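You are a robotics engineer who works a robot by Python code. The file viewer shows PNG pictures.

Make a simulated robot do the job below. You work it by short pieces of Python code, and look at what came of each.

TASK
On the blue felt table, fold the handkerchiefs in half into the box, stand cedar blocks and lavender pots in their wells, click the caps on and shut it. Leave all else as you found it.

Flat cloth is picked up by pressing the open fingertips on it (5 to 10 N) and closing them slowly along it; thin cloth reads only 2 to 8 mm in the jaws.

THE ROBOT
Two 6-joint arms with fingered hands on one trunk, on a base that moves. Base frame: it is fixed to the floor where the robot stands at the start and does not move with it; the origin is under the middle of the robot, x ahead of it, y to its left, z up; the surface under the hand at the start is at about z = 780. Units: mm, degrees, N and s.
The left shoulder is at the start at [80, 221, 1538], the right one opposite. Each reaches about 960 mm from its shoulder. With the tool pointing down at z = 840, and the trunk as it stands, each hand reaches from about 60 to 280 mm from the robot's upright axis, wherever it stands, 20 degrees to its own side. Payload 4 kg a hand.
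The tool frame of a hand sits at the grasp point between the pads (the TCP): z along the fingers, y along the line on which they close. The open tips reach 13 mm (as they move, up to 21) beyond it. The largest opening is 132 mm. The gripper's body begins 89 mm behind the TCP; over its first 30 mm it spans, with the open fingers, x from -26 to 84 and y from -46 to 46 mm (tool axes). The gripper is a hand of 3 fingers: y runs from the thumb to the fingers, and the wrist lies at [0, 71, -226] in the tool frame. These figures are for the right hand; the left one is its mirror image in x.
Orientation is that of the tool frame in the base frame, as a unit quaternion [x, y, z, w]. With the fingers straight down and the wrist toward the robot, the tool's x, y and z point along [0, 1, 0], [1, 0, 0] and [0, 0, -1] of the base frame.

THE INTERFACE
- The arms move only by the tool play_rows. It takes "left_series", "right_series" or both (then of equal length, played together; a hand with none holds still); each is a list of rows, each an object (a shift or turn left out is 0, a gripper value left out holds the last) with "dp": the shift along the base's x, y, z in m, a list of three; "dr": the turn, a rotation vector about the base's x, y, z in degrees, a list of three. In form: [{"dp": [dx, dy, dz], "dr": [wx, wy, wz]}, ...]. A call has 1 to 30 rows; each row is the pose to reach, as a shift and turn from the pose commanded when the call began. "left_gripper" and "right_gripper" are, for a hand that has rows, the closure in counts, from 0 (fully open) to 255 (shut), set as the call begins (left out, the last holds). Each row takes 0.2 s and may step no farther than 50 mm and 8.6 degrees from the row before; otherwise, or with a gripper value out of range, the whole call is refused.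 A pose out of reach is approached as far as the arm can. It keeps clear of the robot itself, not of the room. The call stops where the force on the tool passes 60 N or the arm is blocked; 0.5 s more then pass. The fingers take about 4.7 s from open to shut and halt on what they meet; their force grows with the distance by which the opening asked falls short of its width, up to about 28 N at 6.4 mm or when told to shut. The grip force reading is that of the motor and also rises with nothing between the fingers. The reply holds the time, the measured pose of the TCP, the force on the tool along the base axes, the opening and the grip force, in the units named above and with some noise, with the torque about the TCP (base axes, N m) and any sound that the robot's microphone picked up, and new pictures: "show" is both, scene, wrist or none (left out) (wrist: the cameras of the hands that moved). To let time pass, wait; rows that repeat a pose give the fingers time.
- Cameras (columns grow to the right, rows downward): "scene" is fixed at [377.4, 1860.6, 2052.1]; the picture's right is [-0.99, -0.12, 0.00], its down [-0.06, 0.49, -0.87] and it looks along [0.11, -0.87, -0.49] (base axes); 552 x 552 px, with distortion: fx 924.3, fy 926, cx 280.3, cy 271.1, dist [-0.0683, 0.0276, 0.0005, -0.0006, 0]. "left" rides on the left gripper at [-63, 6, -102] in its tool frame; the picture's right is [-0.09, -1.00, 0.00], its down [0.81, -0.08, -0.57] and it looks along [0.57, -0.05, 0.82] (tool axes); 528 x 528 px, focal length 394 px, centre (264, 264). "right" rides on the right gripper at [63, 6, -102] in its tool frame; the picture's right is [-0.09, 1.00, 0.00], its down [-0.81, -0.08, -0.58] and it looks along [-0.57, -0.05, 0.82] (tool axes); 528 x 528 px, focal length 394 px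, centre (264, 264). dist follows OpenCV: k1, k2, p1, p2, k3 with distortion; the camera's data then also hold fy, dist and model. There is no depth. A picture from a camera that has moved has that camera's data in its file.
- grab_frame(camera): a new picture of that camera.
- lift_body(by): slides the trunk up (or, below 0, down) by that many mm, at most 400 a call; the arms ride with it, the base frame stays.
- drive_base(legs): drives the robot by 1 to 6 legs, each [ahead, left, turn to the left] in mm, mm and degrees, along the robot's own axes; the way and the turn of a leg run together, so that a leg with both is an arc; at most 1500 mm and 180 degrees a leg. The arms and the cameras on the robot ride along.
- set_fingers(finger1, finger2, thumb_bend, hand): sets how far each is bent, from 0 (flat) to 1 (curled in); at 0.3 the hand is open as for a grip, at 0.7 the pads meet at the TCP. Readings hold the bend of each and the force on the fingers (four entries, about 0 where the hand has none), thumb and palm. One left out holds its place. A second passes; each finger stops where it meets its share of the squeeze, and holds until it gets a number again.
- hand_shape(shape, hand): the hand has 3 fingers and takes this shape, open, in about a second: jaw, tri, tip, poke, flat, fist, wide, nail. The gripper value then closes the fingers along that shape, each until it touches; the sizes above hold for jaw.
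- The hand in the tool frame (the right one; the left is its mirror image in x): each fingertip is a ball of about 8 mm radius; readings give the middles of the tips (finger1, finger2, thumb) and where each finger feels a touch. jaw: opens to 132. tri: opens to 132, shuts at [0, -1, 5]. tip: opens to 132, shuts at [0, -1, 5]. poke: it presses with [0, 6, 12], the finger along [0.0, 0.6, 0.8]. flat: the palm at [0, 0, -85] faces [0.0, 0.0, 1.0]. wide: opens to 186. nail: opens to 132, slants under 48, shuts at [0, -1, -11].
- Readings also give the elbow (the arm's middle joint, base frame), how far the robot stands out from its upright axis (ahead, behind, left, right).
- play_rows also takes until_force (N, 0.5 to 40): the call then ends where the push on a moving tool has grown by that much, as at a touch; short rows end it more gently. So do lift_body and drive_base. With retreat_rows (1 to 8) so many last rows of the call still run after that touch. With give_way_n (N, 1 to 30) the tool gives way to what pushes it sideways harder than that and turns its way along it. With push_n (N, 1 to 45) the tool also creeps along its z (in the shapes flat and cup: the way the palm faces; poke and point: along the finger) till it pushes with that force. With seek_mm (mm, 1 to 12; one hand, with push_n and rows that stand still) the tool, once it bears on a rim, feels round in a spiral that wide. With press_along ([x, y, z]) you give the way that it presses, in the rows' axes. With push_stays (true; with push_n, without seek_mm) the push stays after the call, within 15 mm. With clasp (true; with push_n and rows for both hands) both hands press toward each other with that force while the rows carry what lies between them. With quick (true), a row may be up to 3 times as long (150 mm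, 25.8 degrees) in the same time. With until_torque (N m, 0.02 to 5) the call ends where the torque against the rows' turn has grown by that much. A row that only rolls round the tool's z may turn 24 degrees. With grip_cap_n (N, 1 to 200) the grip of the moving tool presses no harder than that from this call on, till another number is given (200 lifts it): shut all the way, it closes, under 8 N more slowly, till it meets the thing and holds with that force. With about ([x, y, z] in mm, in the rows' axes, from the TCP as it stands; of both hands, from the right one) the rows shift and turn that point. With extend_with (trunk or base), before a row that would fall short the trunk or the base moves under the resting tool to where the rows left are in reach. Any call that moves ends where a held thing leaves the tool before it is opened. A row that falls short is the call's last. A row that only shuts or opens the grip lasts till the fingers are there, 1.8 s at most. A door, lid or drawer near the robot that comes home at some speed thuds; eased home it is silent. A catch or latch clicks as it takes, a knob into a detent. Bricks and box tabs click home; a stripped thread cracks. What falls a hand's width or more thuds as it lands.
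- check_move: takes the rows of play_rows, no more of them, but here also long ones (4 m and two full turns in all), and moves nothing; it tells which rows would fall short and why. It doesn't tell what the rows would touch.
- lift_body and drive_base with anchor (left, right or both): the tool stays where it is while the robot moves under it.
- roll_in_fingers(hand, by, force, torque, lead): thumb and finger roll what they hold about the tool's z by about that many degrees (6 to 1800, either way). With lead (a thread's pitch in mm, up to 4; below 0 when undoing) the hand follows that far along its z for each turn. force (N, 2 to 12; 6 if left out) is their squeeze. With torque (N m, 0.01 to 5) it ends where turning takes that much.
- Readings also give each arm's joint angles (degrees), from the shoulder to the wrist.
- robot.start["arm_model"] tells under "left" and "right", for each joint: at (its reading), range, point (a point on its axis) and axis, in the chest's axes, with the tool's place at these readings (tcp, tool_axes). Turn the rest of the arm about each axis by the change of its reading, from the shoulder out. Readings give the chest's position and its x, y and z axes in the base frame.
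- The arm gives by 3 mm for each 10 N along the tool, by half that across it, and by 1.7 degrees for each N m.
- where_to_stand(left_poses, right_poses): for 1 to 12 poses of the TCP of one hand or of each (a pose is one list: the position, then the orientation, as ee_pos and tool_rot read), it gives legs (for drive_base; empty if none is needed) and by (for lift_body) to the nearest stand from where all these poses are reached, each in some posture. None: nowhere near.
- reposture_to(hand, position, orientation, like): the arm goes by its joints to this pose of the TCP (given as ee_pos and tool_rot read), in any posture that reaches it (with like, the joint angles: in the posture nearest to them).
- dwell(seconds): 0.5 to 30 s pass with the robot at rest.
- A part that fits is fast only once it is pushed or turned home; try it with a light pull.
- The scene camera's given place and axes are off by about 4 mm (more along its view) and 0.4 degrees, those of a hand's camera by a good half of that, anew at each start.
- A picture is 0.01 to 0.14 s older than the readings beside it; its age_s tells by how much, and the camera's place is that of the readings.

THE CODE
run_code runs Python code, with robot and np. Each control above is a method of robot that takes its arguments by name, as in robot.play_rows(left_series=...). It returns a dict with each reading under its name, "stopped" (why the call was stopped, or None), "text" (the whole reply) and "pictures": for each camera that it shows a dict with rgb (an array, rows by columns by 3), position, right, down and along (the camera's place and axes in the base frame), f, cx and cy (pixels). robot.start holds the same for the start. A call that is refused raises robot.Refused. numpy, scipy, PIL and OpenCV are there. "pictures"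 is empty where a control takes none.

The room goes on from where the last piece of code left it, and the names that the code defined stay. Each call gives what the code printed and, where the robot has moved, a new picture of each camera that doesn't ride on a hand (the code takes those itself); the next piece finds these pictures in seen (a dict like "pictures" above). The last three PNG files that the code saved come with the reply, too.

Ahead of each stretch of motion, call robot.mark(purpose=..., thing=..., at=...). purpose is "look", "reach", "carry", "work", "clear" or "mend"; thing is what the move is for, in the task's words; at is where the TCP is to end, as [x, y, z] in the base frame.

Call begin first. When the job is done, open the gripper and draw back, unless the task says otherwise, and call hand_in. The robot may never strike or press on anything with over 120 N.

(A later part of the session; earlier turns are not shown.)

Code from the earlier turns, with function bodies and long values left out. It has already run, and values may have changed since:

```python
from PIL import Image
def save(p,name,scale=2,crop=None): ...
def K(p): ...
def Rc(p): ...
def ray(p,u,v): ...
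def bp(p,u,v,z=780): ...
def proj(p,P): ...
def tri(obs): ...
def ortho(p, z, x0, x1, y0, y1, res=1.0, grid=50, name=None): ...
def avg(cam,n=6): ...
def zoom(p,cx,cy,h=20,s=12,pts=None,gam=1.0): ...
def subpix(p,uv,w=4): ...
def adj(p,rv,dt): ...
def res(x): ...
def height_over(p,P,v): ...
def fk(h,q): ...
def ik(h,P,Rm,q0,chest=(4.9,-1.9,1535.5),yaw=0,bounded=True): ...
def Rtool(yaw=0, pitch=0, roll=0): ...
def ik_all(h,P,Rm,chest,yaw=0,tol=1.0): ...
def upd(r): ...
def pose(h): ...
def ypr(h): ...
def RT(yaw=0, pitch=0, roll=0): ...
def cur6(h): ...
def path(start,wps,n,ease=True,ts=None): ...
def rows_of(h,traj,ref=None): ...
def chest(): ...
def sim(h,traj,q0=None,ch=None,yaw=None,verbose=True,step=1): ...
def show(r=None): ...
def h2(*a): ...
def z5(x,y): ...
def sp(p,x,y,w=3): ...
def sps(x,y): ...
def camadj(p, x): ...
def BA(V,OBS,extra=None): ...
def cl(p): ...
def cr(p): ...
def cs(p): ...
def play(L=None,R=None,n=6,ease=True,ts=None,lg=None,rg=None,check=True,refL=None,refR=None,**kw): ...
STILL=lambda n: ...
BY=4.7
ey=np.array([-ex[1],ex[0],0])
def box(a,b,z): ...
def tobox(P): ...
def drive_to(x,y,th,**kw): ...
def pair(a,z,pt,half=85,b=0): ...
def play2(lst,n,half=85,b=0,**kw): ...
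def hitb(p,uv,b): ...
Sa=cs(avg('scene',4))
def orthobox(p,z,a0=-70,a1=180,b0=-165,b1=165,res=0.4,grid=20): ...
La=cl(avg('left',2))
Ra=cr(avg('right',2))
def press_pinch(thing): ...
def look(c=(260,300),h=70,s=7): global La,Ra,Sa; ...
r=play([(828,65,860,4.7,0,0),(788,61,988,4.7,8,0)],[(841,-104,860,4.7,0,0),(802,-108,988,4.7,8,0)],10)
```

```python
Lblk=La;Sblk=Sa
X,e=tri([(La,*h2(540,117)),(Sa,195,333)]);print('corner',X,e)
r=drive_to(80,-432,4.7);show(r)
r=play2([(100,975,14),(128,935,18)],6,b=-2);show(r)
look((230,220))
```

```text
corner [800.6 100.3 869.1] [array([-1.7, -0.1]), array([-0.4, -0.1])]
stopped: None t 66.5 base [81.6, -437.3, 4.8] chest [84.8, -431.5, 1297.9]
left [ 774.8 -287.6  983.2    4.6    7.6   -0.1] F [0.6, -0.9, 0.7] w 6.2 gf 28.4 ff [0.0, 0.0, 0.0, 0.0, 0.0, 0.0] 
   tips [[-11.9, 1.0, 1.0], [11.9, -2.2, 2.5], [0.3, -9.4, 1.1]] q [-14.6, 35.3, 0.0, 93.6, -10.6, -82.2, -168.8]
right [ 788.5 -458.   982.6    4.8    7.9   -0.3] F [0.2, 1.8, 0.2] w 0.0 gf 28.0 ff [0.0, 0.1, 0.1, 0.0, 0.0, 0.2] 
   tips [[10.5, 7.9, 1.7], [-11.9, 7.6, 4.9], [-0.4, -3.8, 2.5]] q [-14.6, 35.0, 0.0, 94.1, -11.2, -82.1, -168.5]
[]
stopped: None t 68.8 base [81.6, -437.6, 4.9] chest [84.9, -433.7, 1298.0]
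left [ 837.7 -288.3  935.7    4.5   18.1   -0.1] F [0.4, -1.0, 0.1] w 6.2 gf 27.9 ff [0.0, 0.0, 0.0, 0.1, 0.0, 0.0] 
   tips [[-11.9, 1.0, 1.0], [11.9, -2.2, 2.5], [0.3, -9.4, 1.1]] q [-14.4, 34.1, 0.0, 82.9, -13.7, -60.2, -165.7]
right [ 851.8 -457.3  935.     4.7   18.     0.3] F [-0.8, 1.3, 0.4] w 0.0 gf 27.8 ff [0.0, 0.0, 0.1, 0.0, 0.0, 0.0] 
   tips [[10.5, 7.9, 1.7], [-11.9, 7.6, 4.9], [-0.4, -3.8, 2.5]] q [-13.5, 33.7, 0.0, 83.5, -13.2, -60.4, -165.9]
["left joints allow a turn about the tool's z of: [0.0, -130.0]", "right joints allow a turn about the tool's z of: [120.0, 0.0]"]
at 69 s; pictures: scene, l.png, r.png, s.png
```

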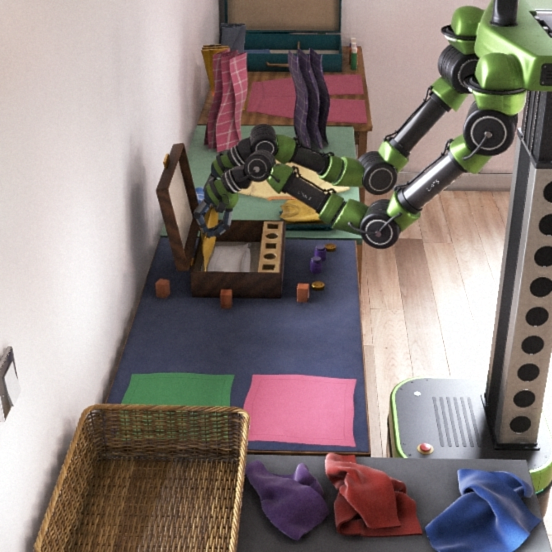

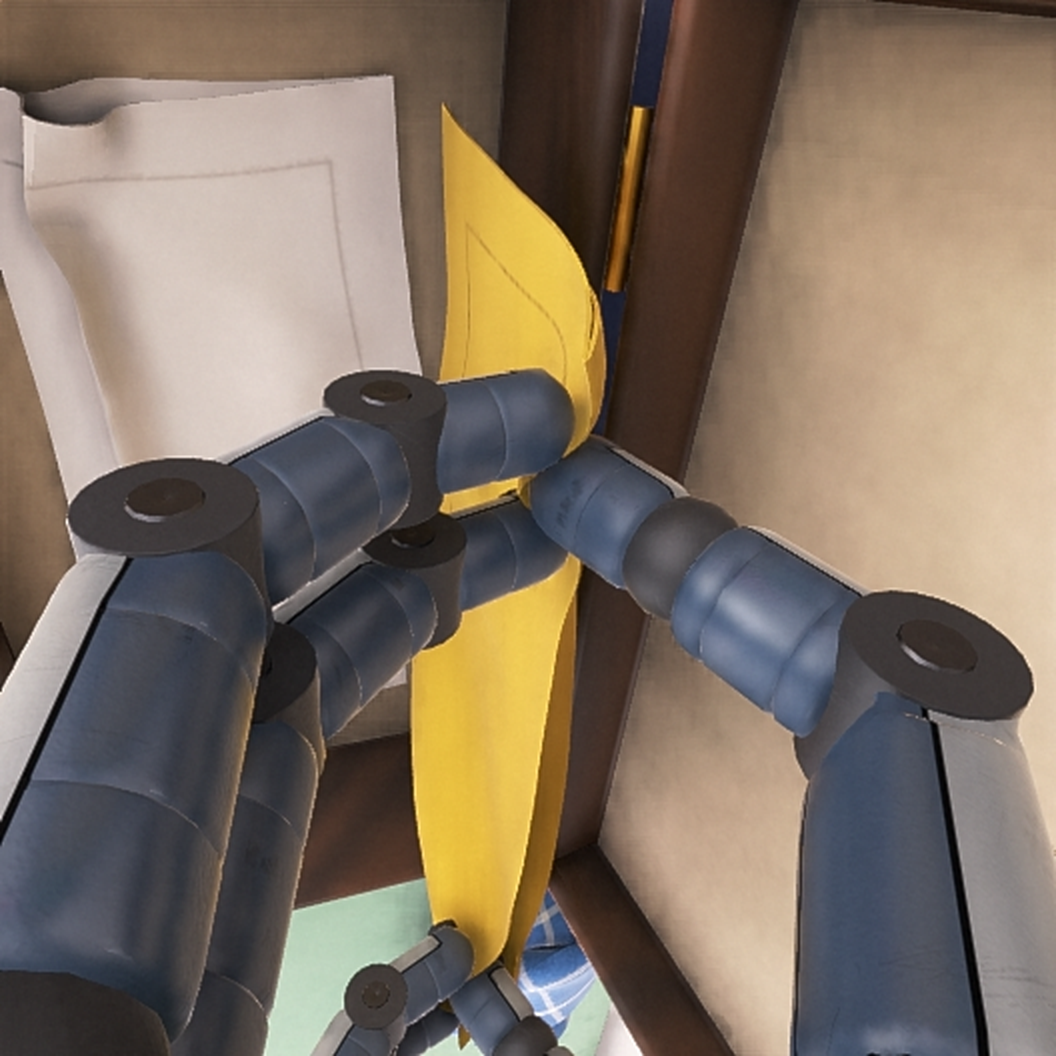

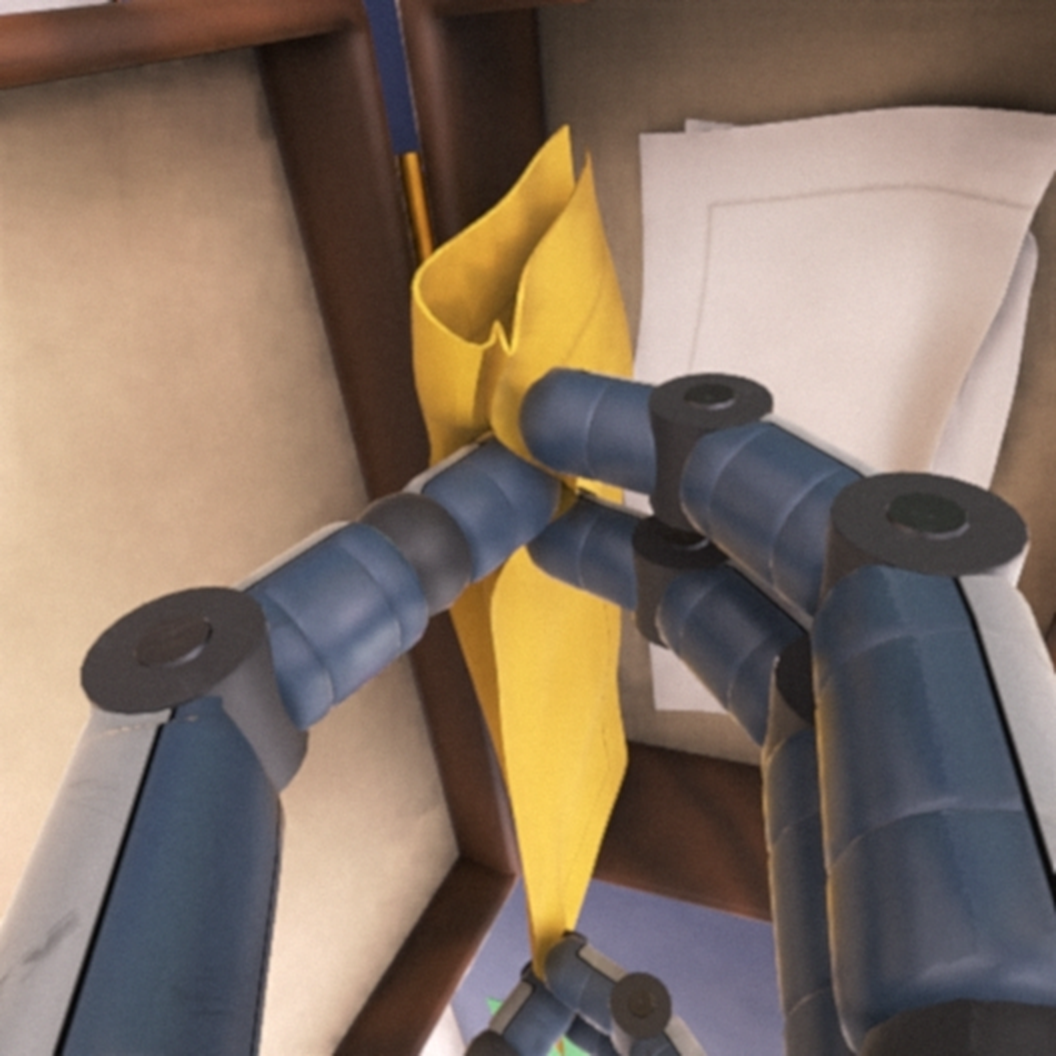

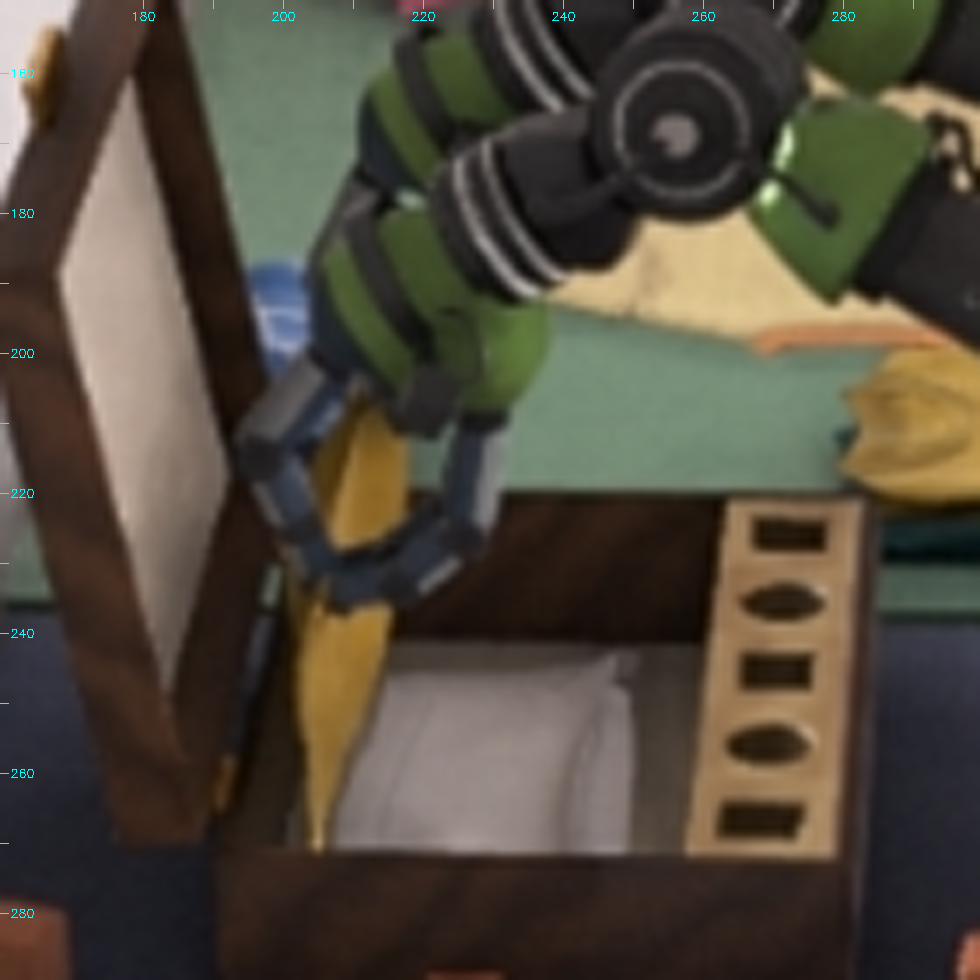

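```python
robot.mark(purpose='work',thing='yellow handkerchief',at=[float(v) for v in box(48,83,815)])
r=play2([(150,904,18)],3,b=-2)
r=play2([(134,896,15),(115,884,11),(96,867,6),(77,848,0),(61,830,-6),(48,815,-10)],14,b=-2);show(r)
look((230,240))
```

```text
stopped: None t 74.0 base [81.6, -437.6, 4.9] chest [84.8, -433.7, 1298.0]
left [ 757.5 -293.3  814.9    4.6  -10.1    0.1] F [0.0, 0.6, 1.5] w 6.2 gf 28.7 ff [0.0, 0.0, 0.0, 0.1, 0.1, 0.1] 
   tips [[-11.9, 1.0, 1.0], [11.9, -2.2, 2.5], [0.3, -9.4, 1.1]] q [-13.6, 35.3, 0.0, 67.3, -6.9, -73.4, -166.5]
right [ 772.3 -462.3  814.6    4.6   -9.9    0.1] F [0.6, 1.0, 0.4] w 0.0 gf 27.9 ff [0.0, 0.0, 0.0, 0.1, 0.0, 0.0] 
   tips [[10.5, 7.9, 1.7], [-11.9, 7.6, 4.9], [-0.4, -3.8, 2.5]] q [-13.1, 35.0, 0.0, 67.9, -7.0, -73.4, -166.3]
["left joints allow a turn about the tool's z of: [0.0, -80.0]", "right joints allow a turn about the tool's z of: [80.0, 0.0]"]
at 74 s; pictures: scene, l.png, r.png, s.png
```

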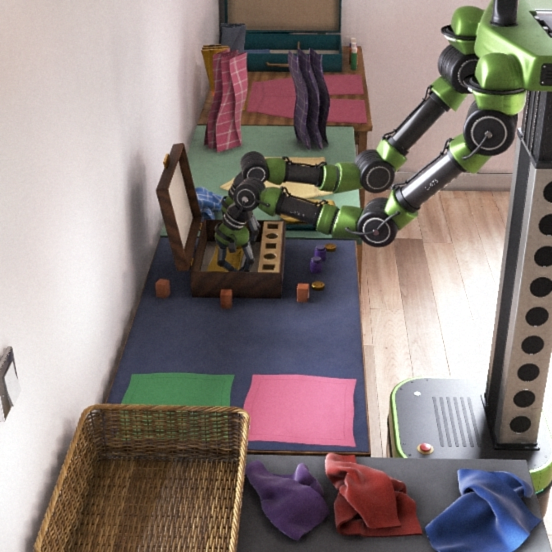

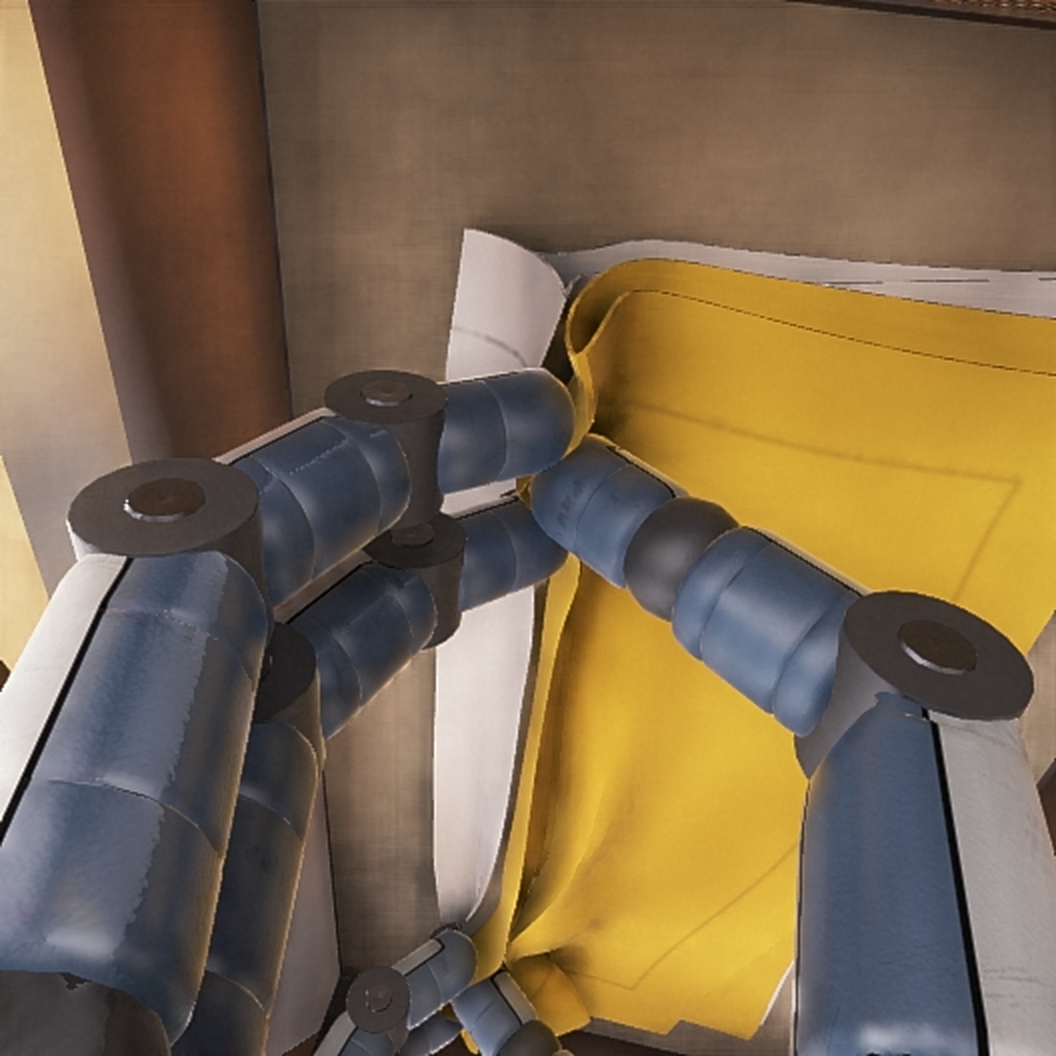

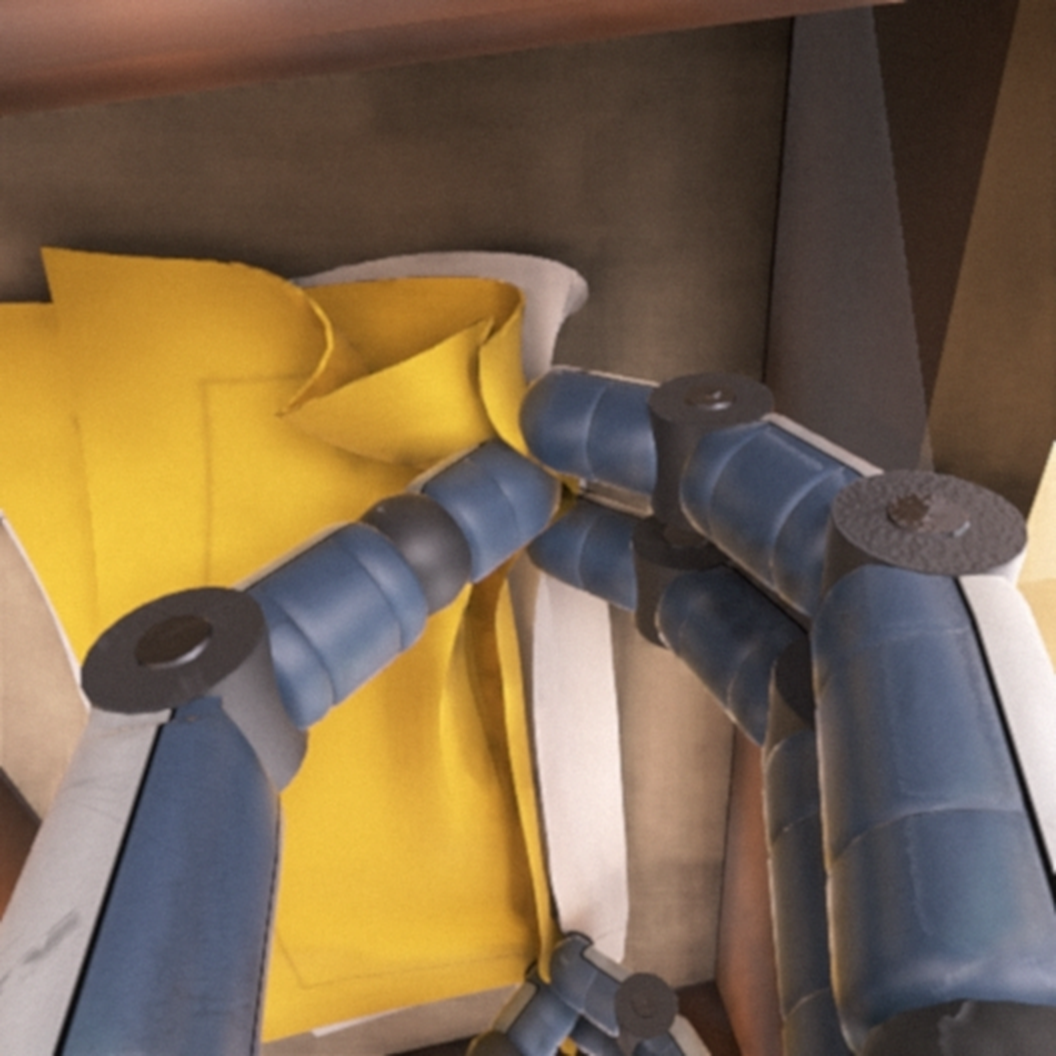

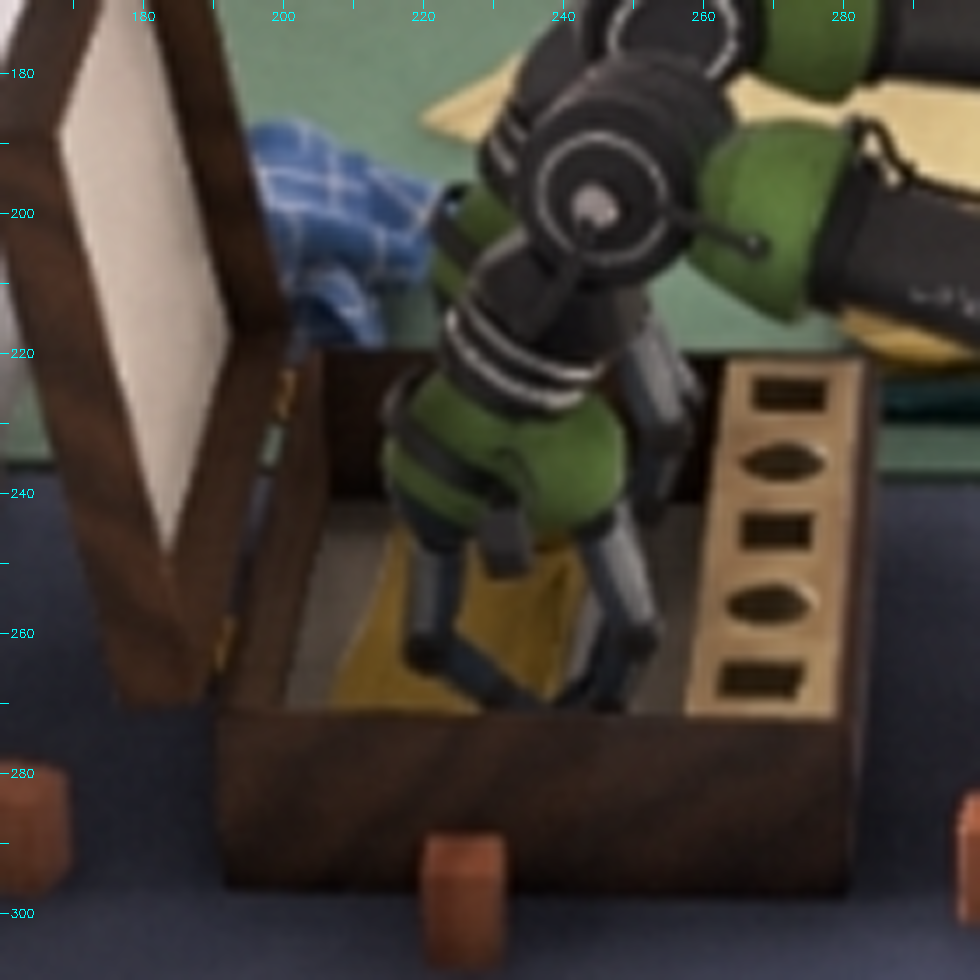

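```python
robot.mark(purpose='clear',thing='yellow handkerchief',at=[float(v) for v in box(50,83,930)])
r=play2([(51,816,-10)],4,b=-2,lg=212,rg=212)
r=play2([(51,850,-8),(50,930,0)],7,b=-2);show(r)
look((230,240))
Image.fromarray(np.vstack([orthobox(La,792,0),orthobox(Ra,792,0)])).save('s.png')
```

```text
stopped: None t 77.8 base [81.6, -437.6, 4.9] chest [84.7, -433.7, 1297.9]
left [ 759.5 -293.   929.6    4.9    0.2   -0. ] F [0.4, -0.4, 0.6] w 23.8 gf 0.1 ff [0.0, 0.0, 0.0, 0.0, 0.0, 0.1] 
   tips [[-11.5, 19.3, 4.7], [12.4, 19.9, 5.0], [-0.3, -21.2, 3.8]] q [-14.6, 34.0, 0.0, 88.0, -9.4, -82.6, -167.6]
right [ 773.7 -462.6  929.7    4.8   -0.2    0. ] F [-0.3, 0.0, -0.5] w 22.1 gf 0.0 ff [0.1, 0.1, 0.0, 0.0, 0.0, 0.0] 
   tips [[11.7, 18.6, 4.9], [-11.6, 19.7, 4.9], [0.1, -19.3, 4.3]] q [-13.9, 33.9, 0.0, 88.2, -9.1, -83.0, -168.0]
["left joints allow a turn about the tool's z of: [0.0, -80.0]", "right joints allow a turn about the tool's z of: [80.0, 0.0]"]
at 78 s; pictures: scene, l.png, r.png, s.png
```

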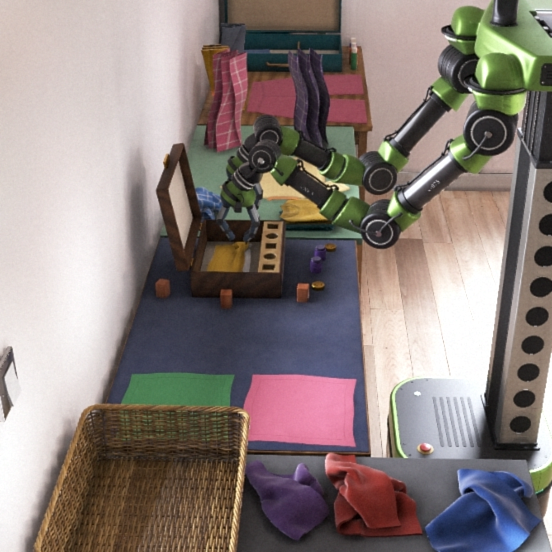

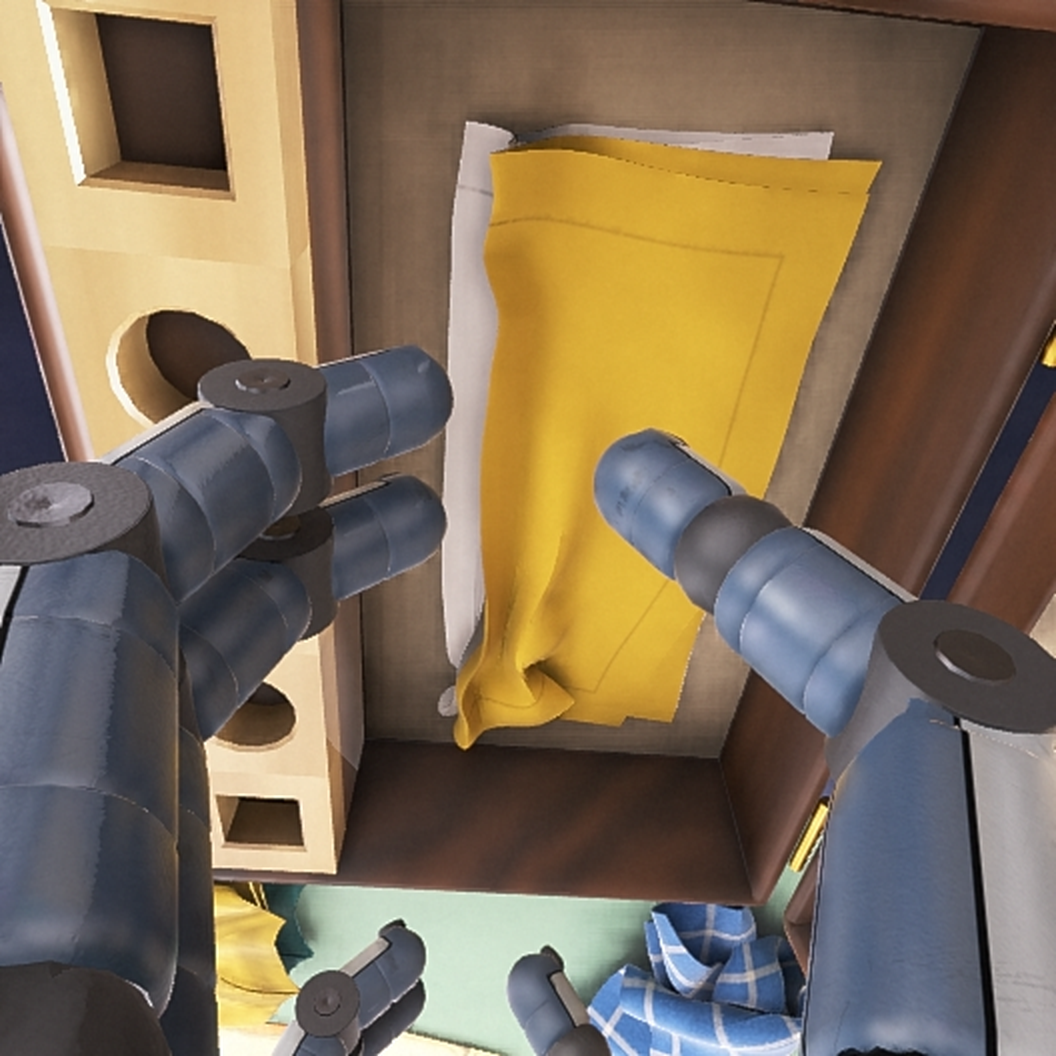

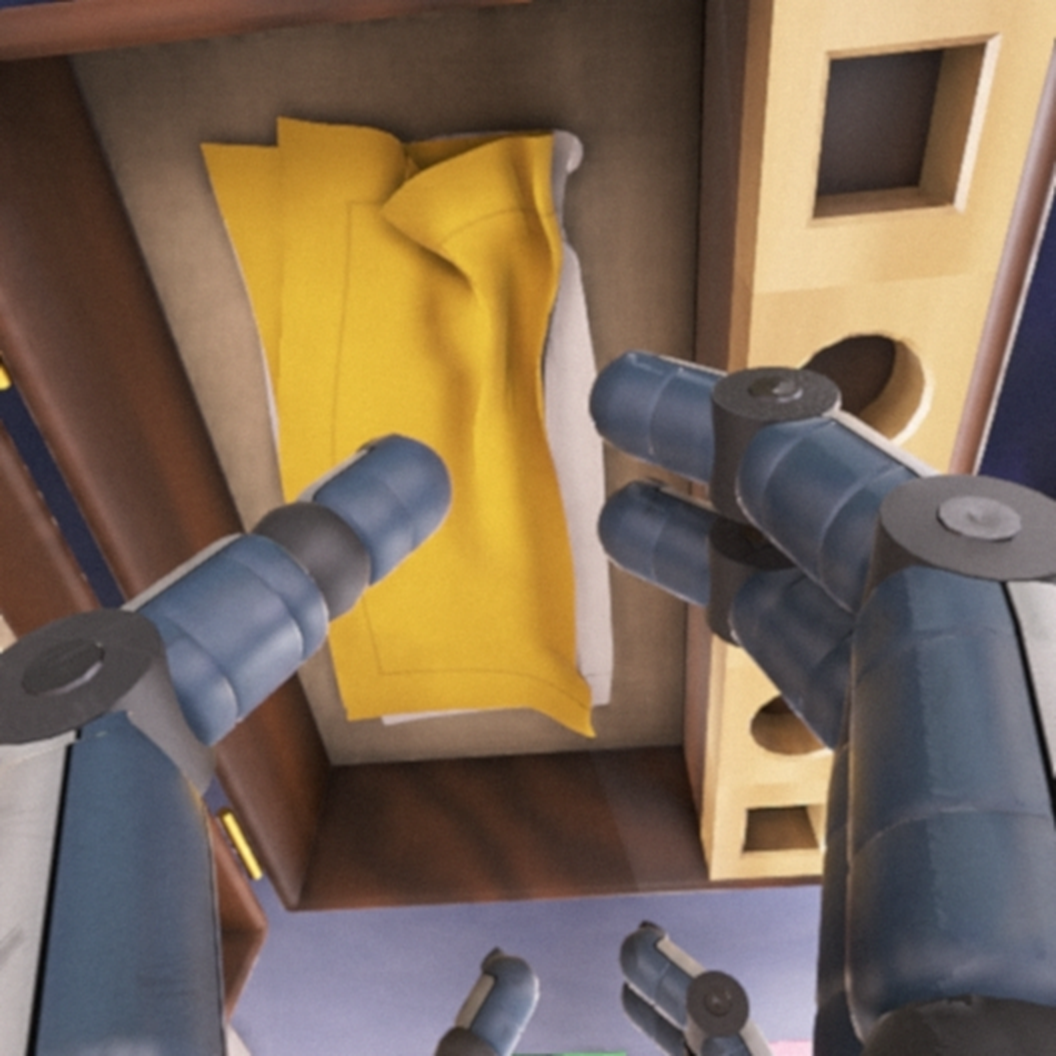

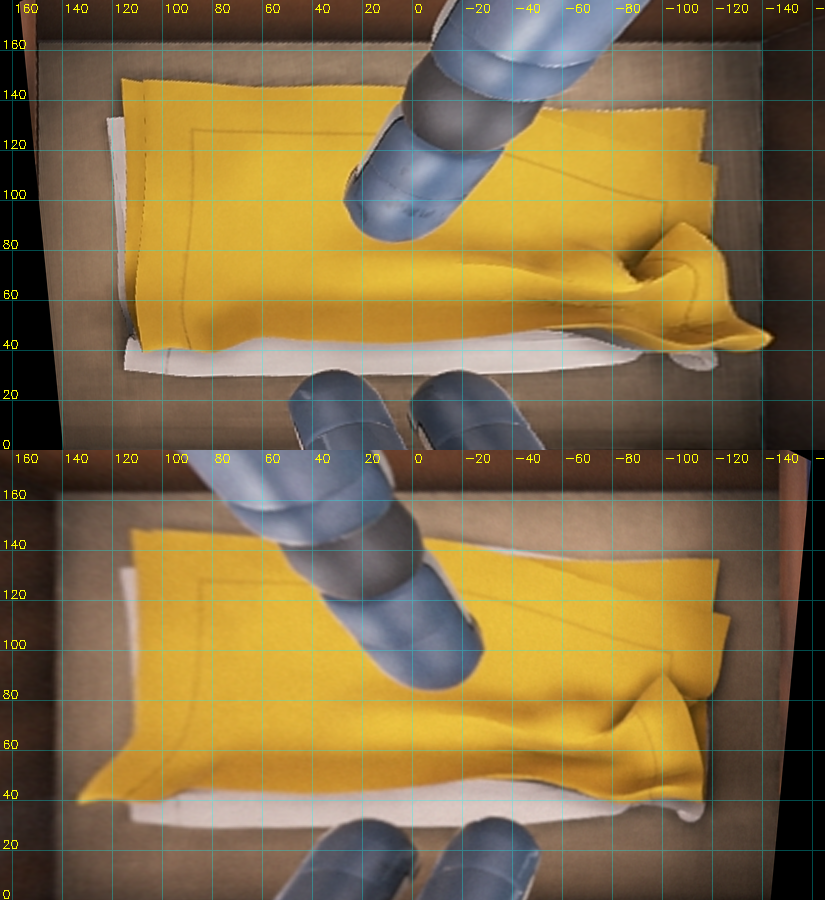

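```python
for n,a,b in [('left open corner',(882,161),(348,720)),('left fold end',(492,154),(594,736)),('right bottom corner',(671,722),(201,143)),('right top corner',(620,726),(279,118)),('right fold end',(465,748),(552,137)),('buckle apex',(574,703),(383,211)),('buckle root',(525,672),(472,280)),('white left fold',(467,122),(611,703)),('white corner',(833,131),(383,724))]:
    X,e=tri([(La,*h2(*a)),(Ra,*h2(*b))]);print(n,tobox(X),e)
Image.fromarray(zoom(Ra,210,120,110,5)).save('r.png');Image.fromarray(zoom(La,280,330,80,7)).save('l.png');Image.fromarray(zoom(Sa,232,252,35,14,gam=0.7)).save('s.png')
```

```text
left open corner [150.  116.2 788.7] [array([-0.5, -0.1]), array([-0.3,  0.1])]
left fold end [ 39.8 111.1 810.8] [array([-1. , -0.1]), array([-0.6,  0. ])]
right bottom corner [ 138.  -122.   787.4] [array([-0.1, -0. ]), array([-0.2,  0. ])]
right top corner [ 114.7 -126.2  787.9] [array([-0.5, -0.2]), array([-0.9,  0.1])]
right fold end [  42.6 -118.3  812.3] [array([-3.3, -0.1]), array([-5.4,  0.6])]
buckle apex [  89.3 -101.7  798.4] [array([-1. , -0.2]), array([-1.5,  0.2])]
buckle root [ 66.4 -81.3 802.4] [array([-0.9, -0.1]), array([-1.3,  0.2])]
white left fold [ 31.5 114.9 789.8] [array([-1.9, -0.2]), array([-1.1,  0. ])]
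white corner [134.9 122.1 787. ] [array([0.4, 0.1]), array([ 0.3, -0.1])]
at 78 s; pictures: r.png, l.png, s.png
```

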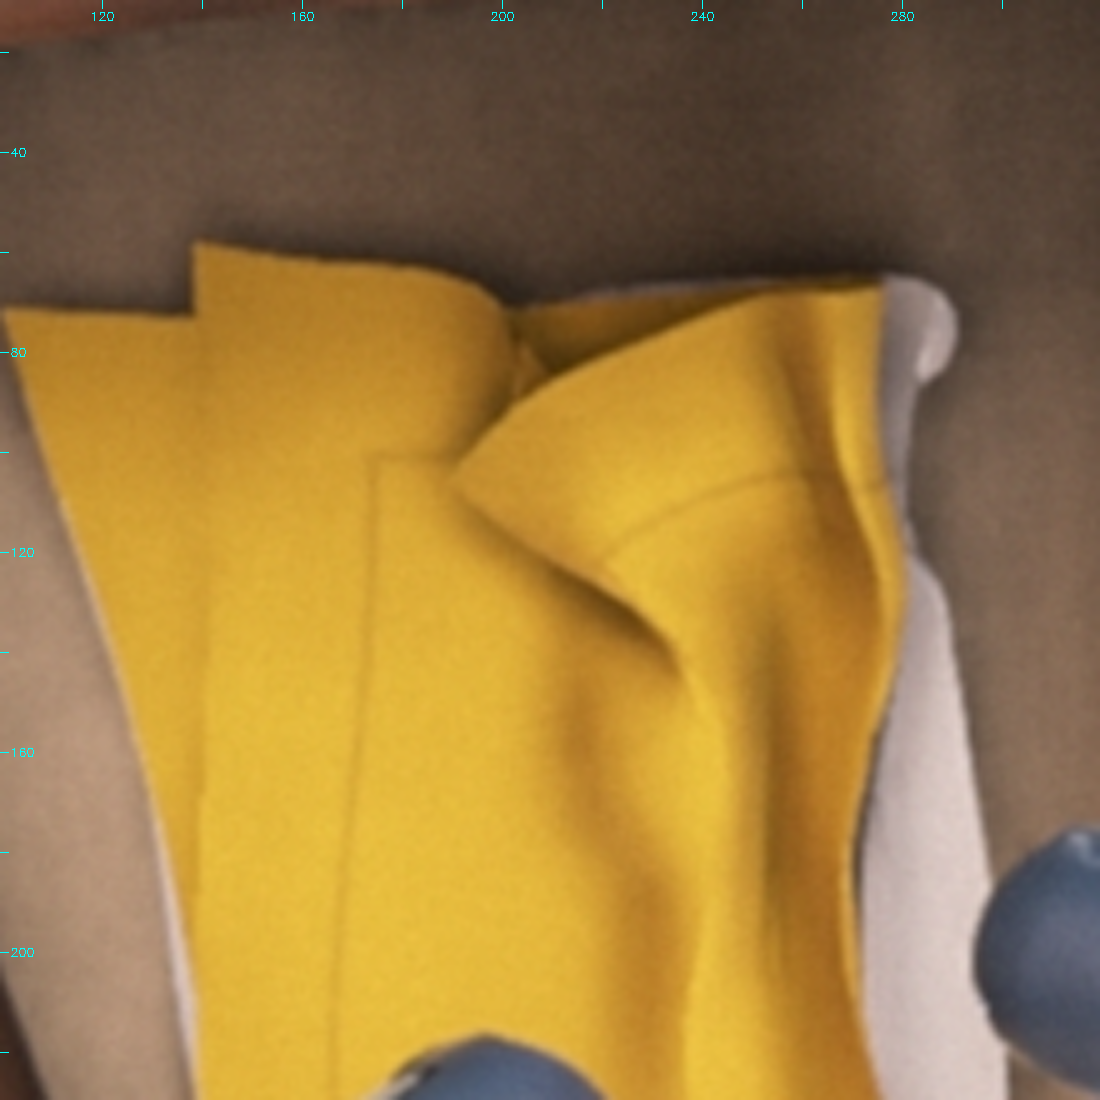

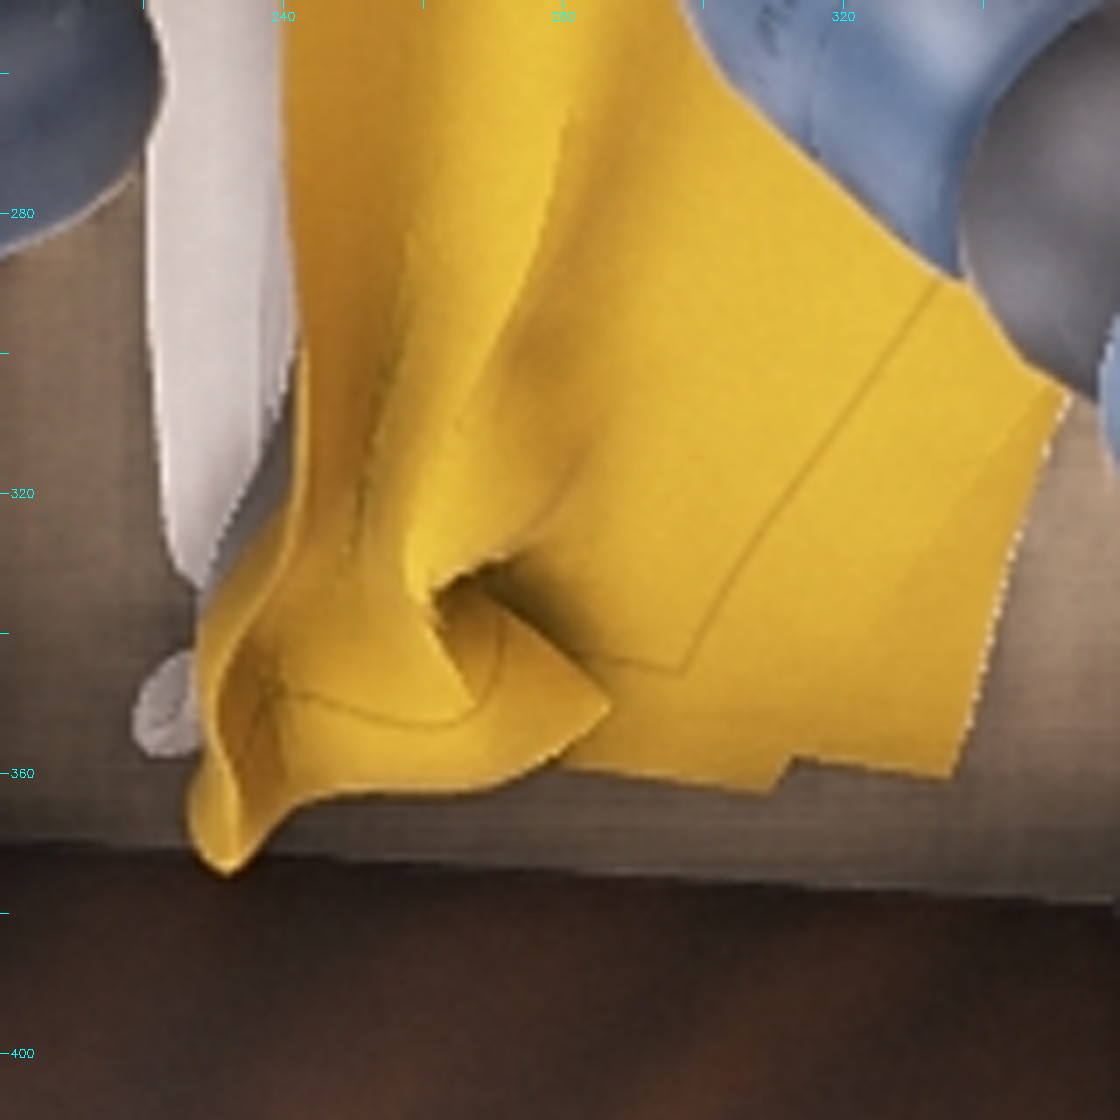

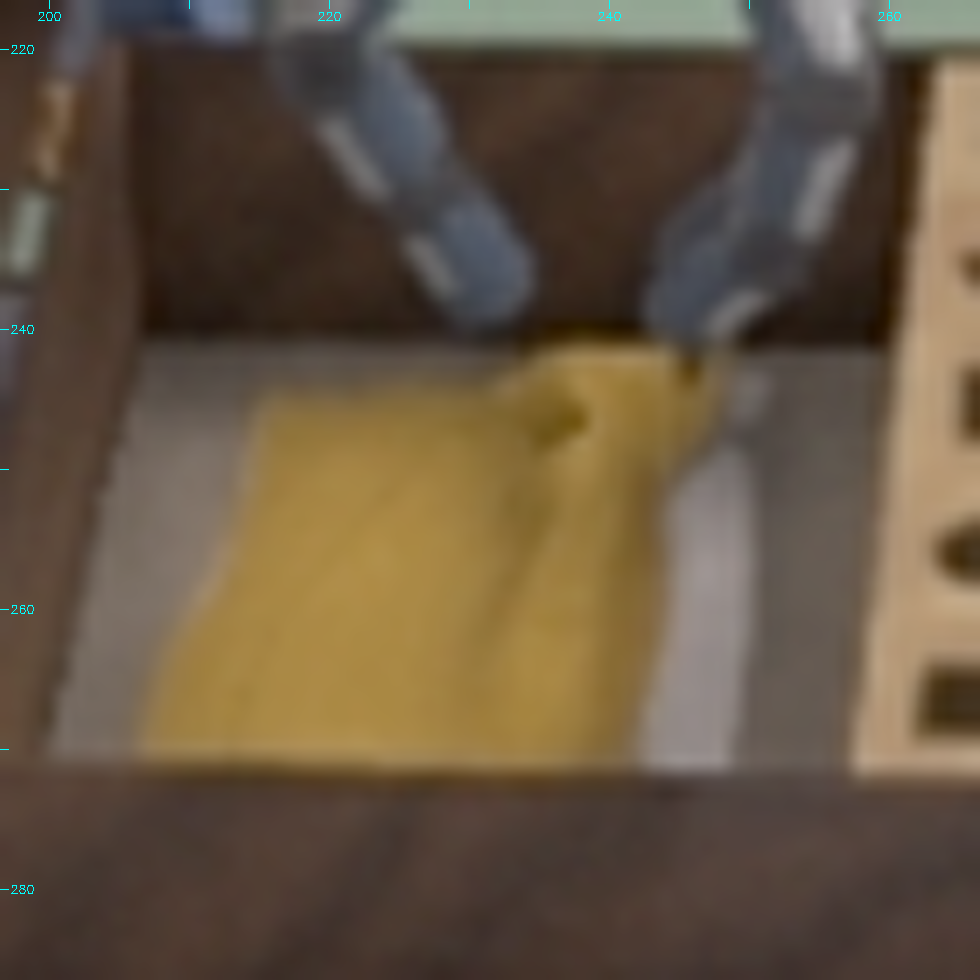

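```python
robot.mark(purpose='mend',thing='yellow handkerchief',at=[float(v) for v in box(80,-98,803)])
def B6(a,b,z,pt=0,yaw=BY,roll=0): return tuple(box(a,b,z))+(yaw,pt,roll)
r=play([B6(76,92,850),B6(78,92,809)],[B6(78,-98,850),B6(80,-98,808,-0.7)],8,rg=192);show(r)
r=upd(robot.play_rows(right_series=STILL(3),push_n=4));show(r);print(r['right_ft_torque'])
look((230,240))
```

```text
stopped: None t 80.0 base [81.6, -437.6, 4.9] chest [84.7, -433.7, 1298.0]
left [ 787.5 -282.1  809.5    4.9    0.2   -0. ] F [0.0, 0.5, -0.1] w 23.8 gf 0.0 ff [0.1, 0.0, 0.0, 0.0, 0.0, 0.0] 
   tips [[-11.5, 19.3, 4.7], [12.4, 19.9, 5.0], [-0.3, -21.2, 3.8]] q [-13.0, 32.9, 0.0, 69.1, -9.4, -62.7, -165.7]
right [ 804.5 -471.1  808.     4.8   -0.6    0. ] F [0.1, 0.3, 0.7] w 31.6 gf 0.0 ff [0.0, 0.0, 0.0, 0.1, 0.1, 0.0] 
   tips [[12.1, 23.8, 6.4], [-12.1, 23.5, 5.4], [-0.6, -25.4, 4.7]] q [-12.1, 33.1, 0.0, 68.6, -8.8, -63.0, -166.5]
["left joints allow a turn about the tool's z of: [0.0, -90.0]", "right joints allow a turn about the tool's z of: [90.0, 0.0]"]
stopped: None t 80.8 base [81.6, -437.6, 4.9] chest [84.7, -433.7, 1298.0]
left [ 787.5 -282.1  809.5    4.9    0.2   -0. ] F [0.1, 0.4, -0.2] w 23.8 gf 0.1 ff [0.0, 0.0, 0.1, 0.0, 0.1, 0.0] 
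   tips [[-11.5, 19.3, 4.7], [12.4, 19.9, 5.0], [-0.3, -21.2, 3.8]] q [-13.0, 32.8, 0.0, 69.1, -9.4, -62.6, -165.7]
right [ 804.9 -471.   806.5    4.8   -0.6    0. ] F [-0.1, 0.1, 1.6] w 31.6 gf 0.0 ff [0.0, 0.1, 0.0, 0.0, 0.0, 0.0] 
   tips [[11.4, 23.7, 5.2], [-12.1, 23.5, 5.4], [-0.6, -25.4, 4.7]] q [-12.1, 33.1, 0.0, 68.2, -8.8, -62.7, -166.4]
['left_mean force: [0.01, 0.54, -0.13]', 'right_mean force: [0.12, 0.12, 0.97]', "right joints allow a turn about the tool's z of: [90.0, 0.0]"]
[-0.02, 0.06, 0.01]
at 81 s; pictures: scene, l.png, r.png, s.png
```

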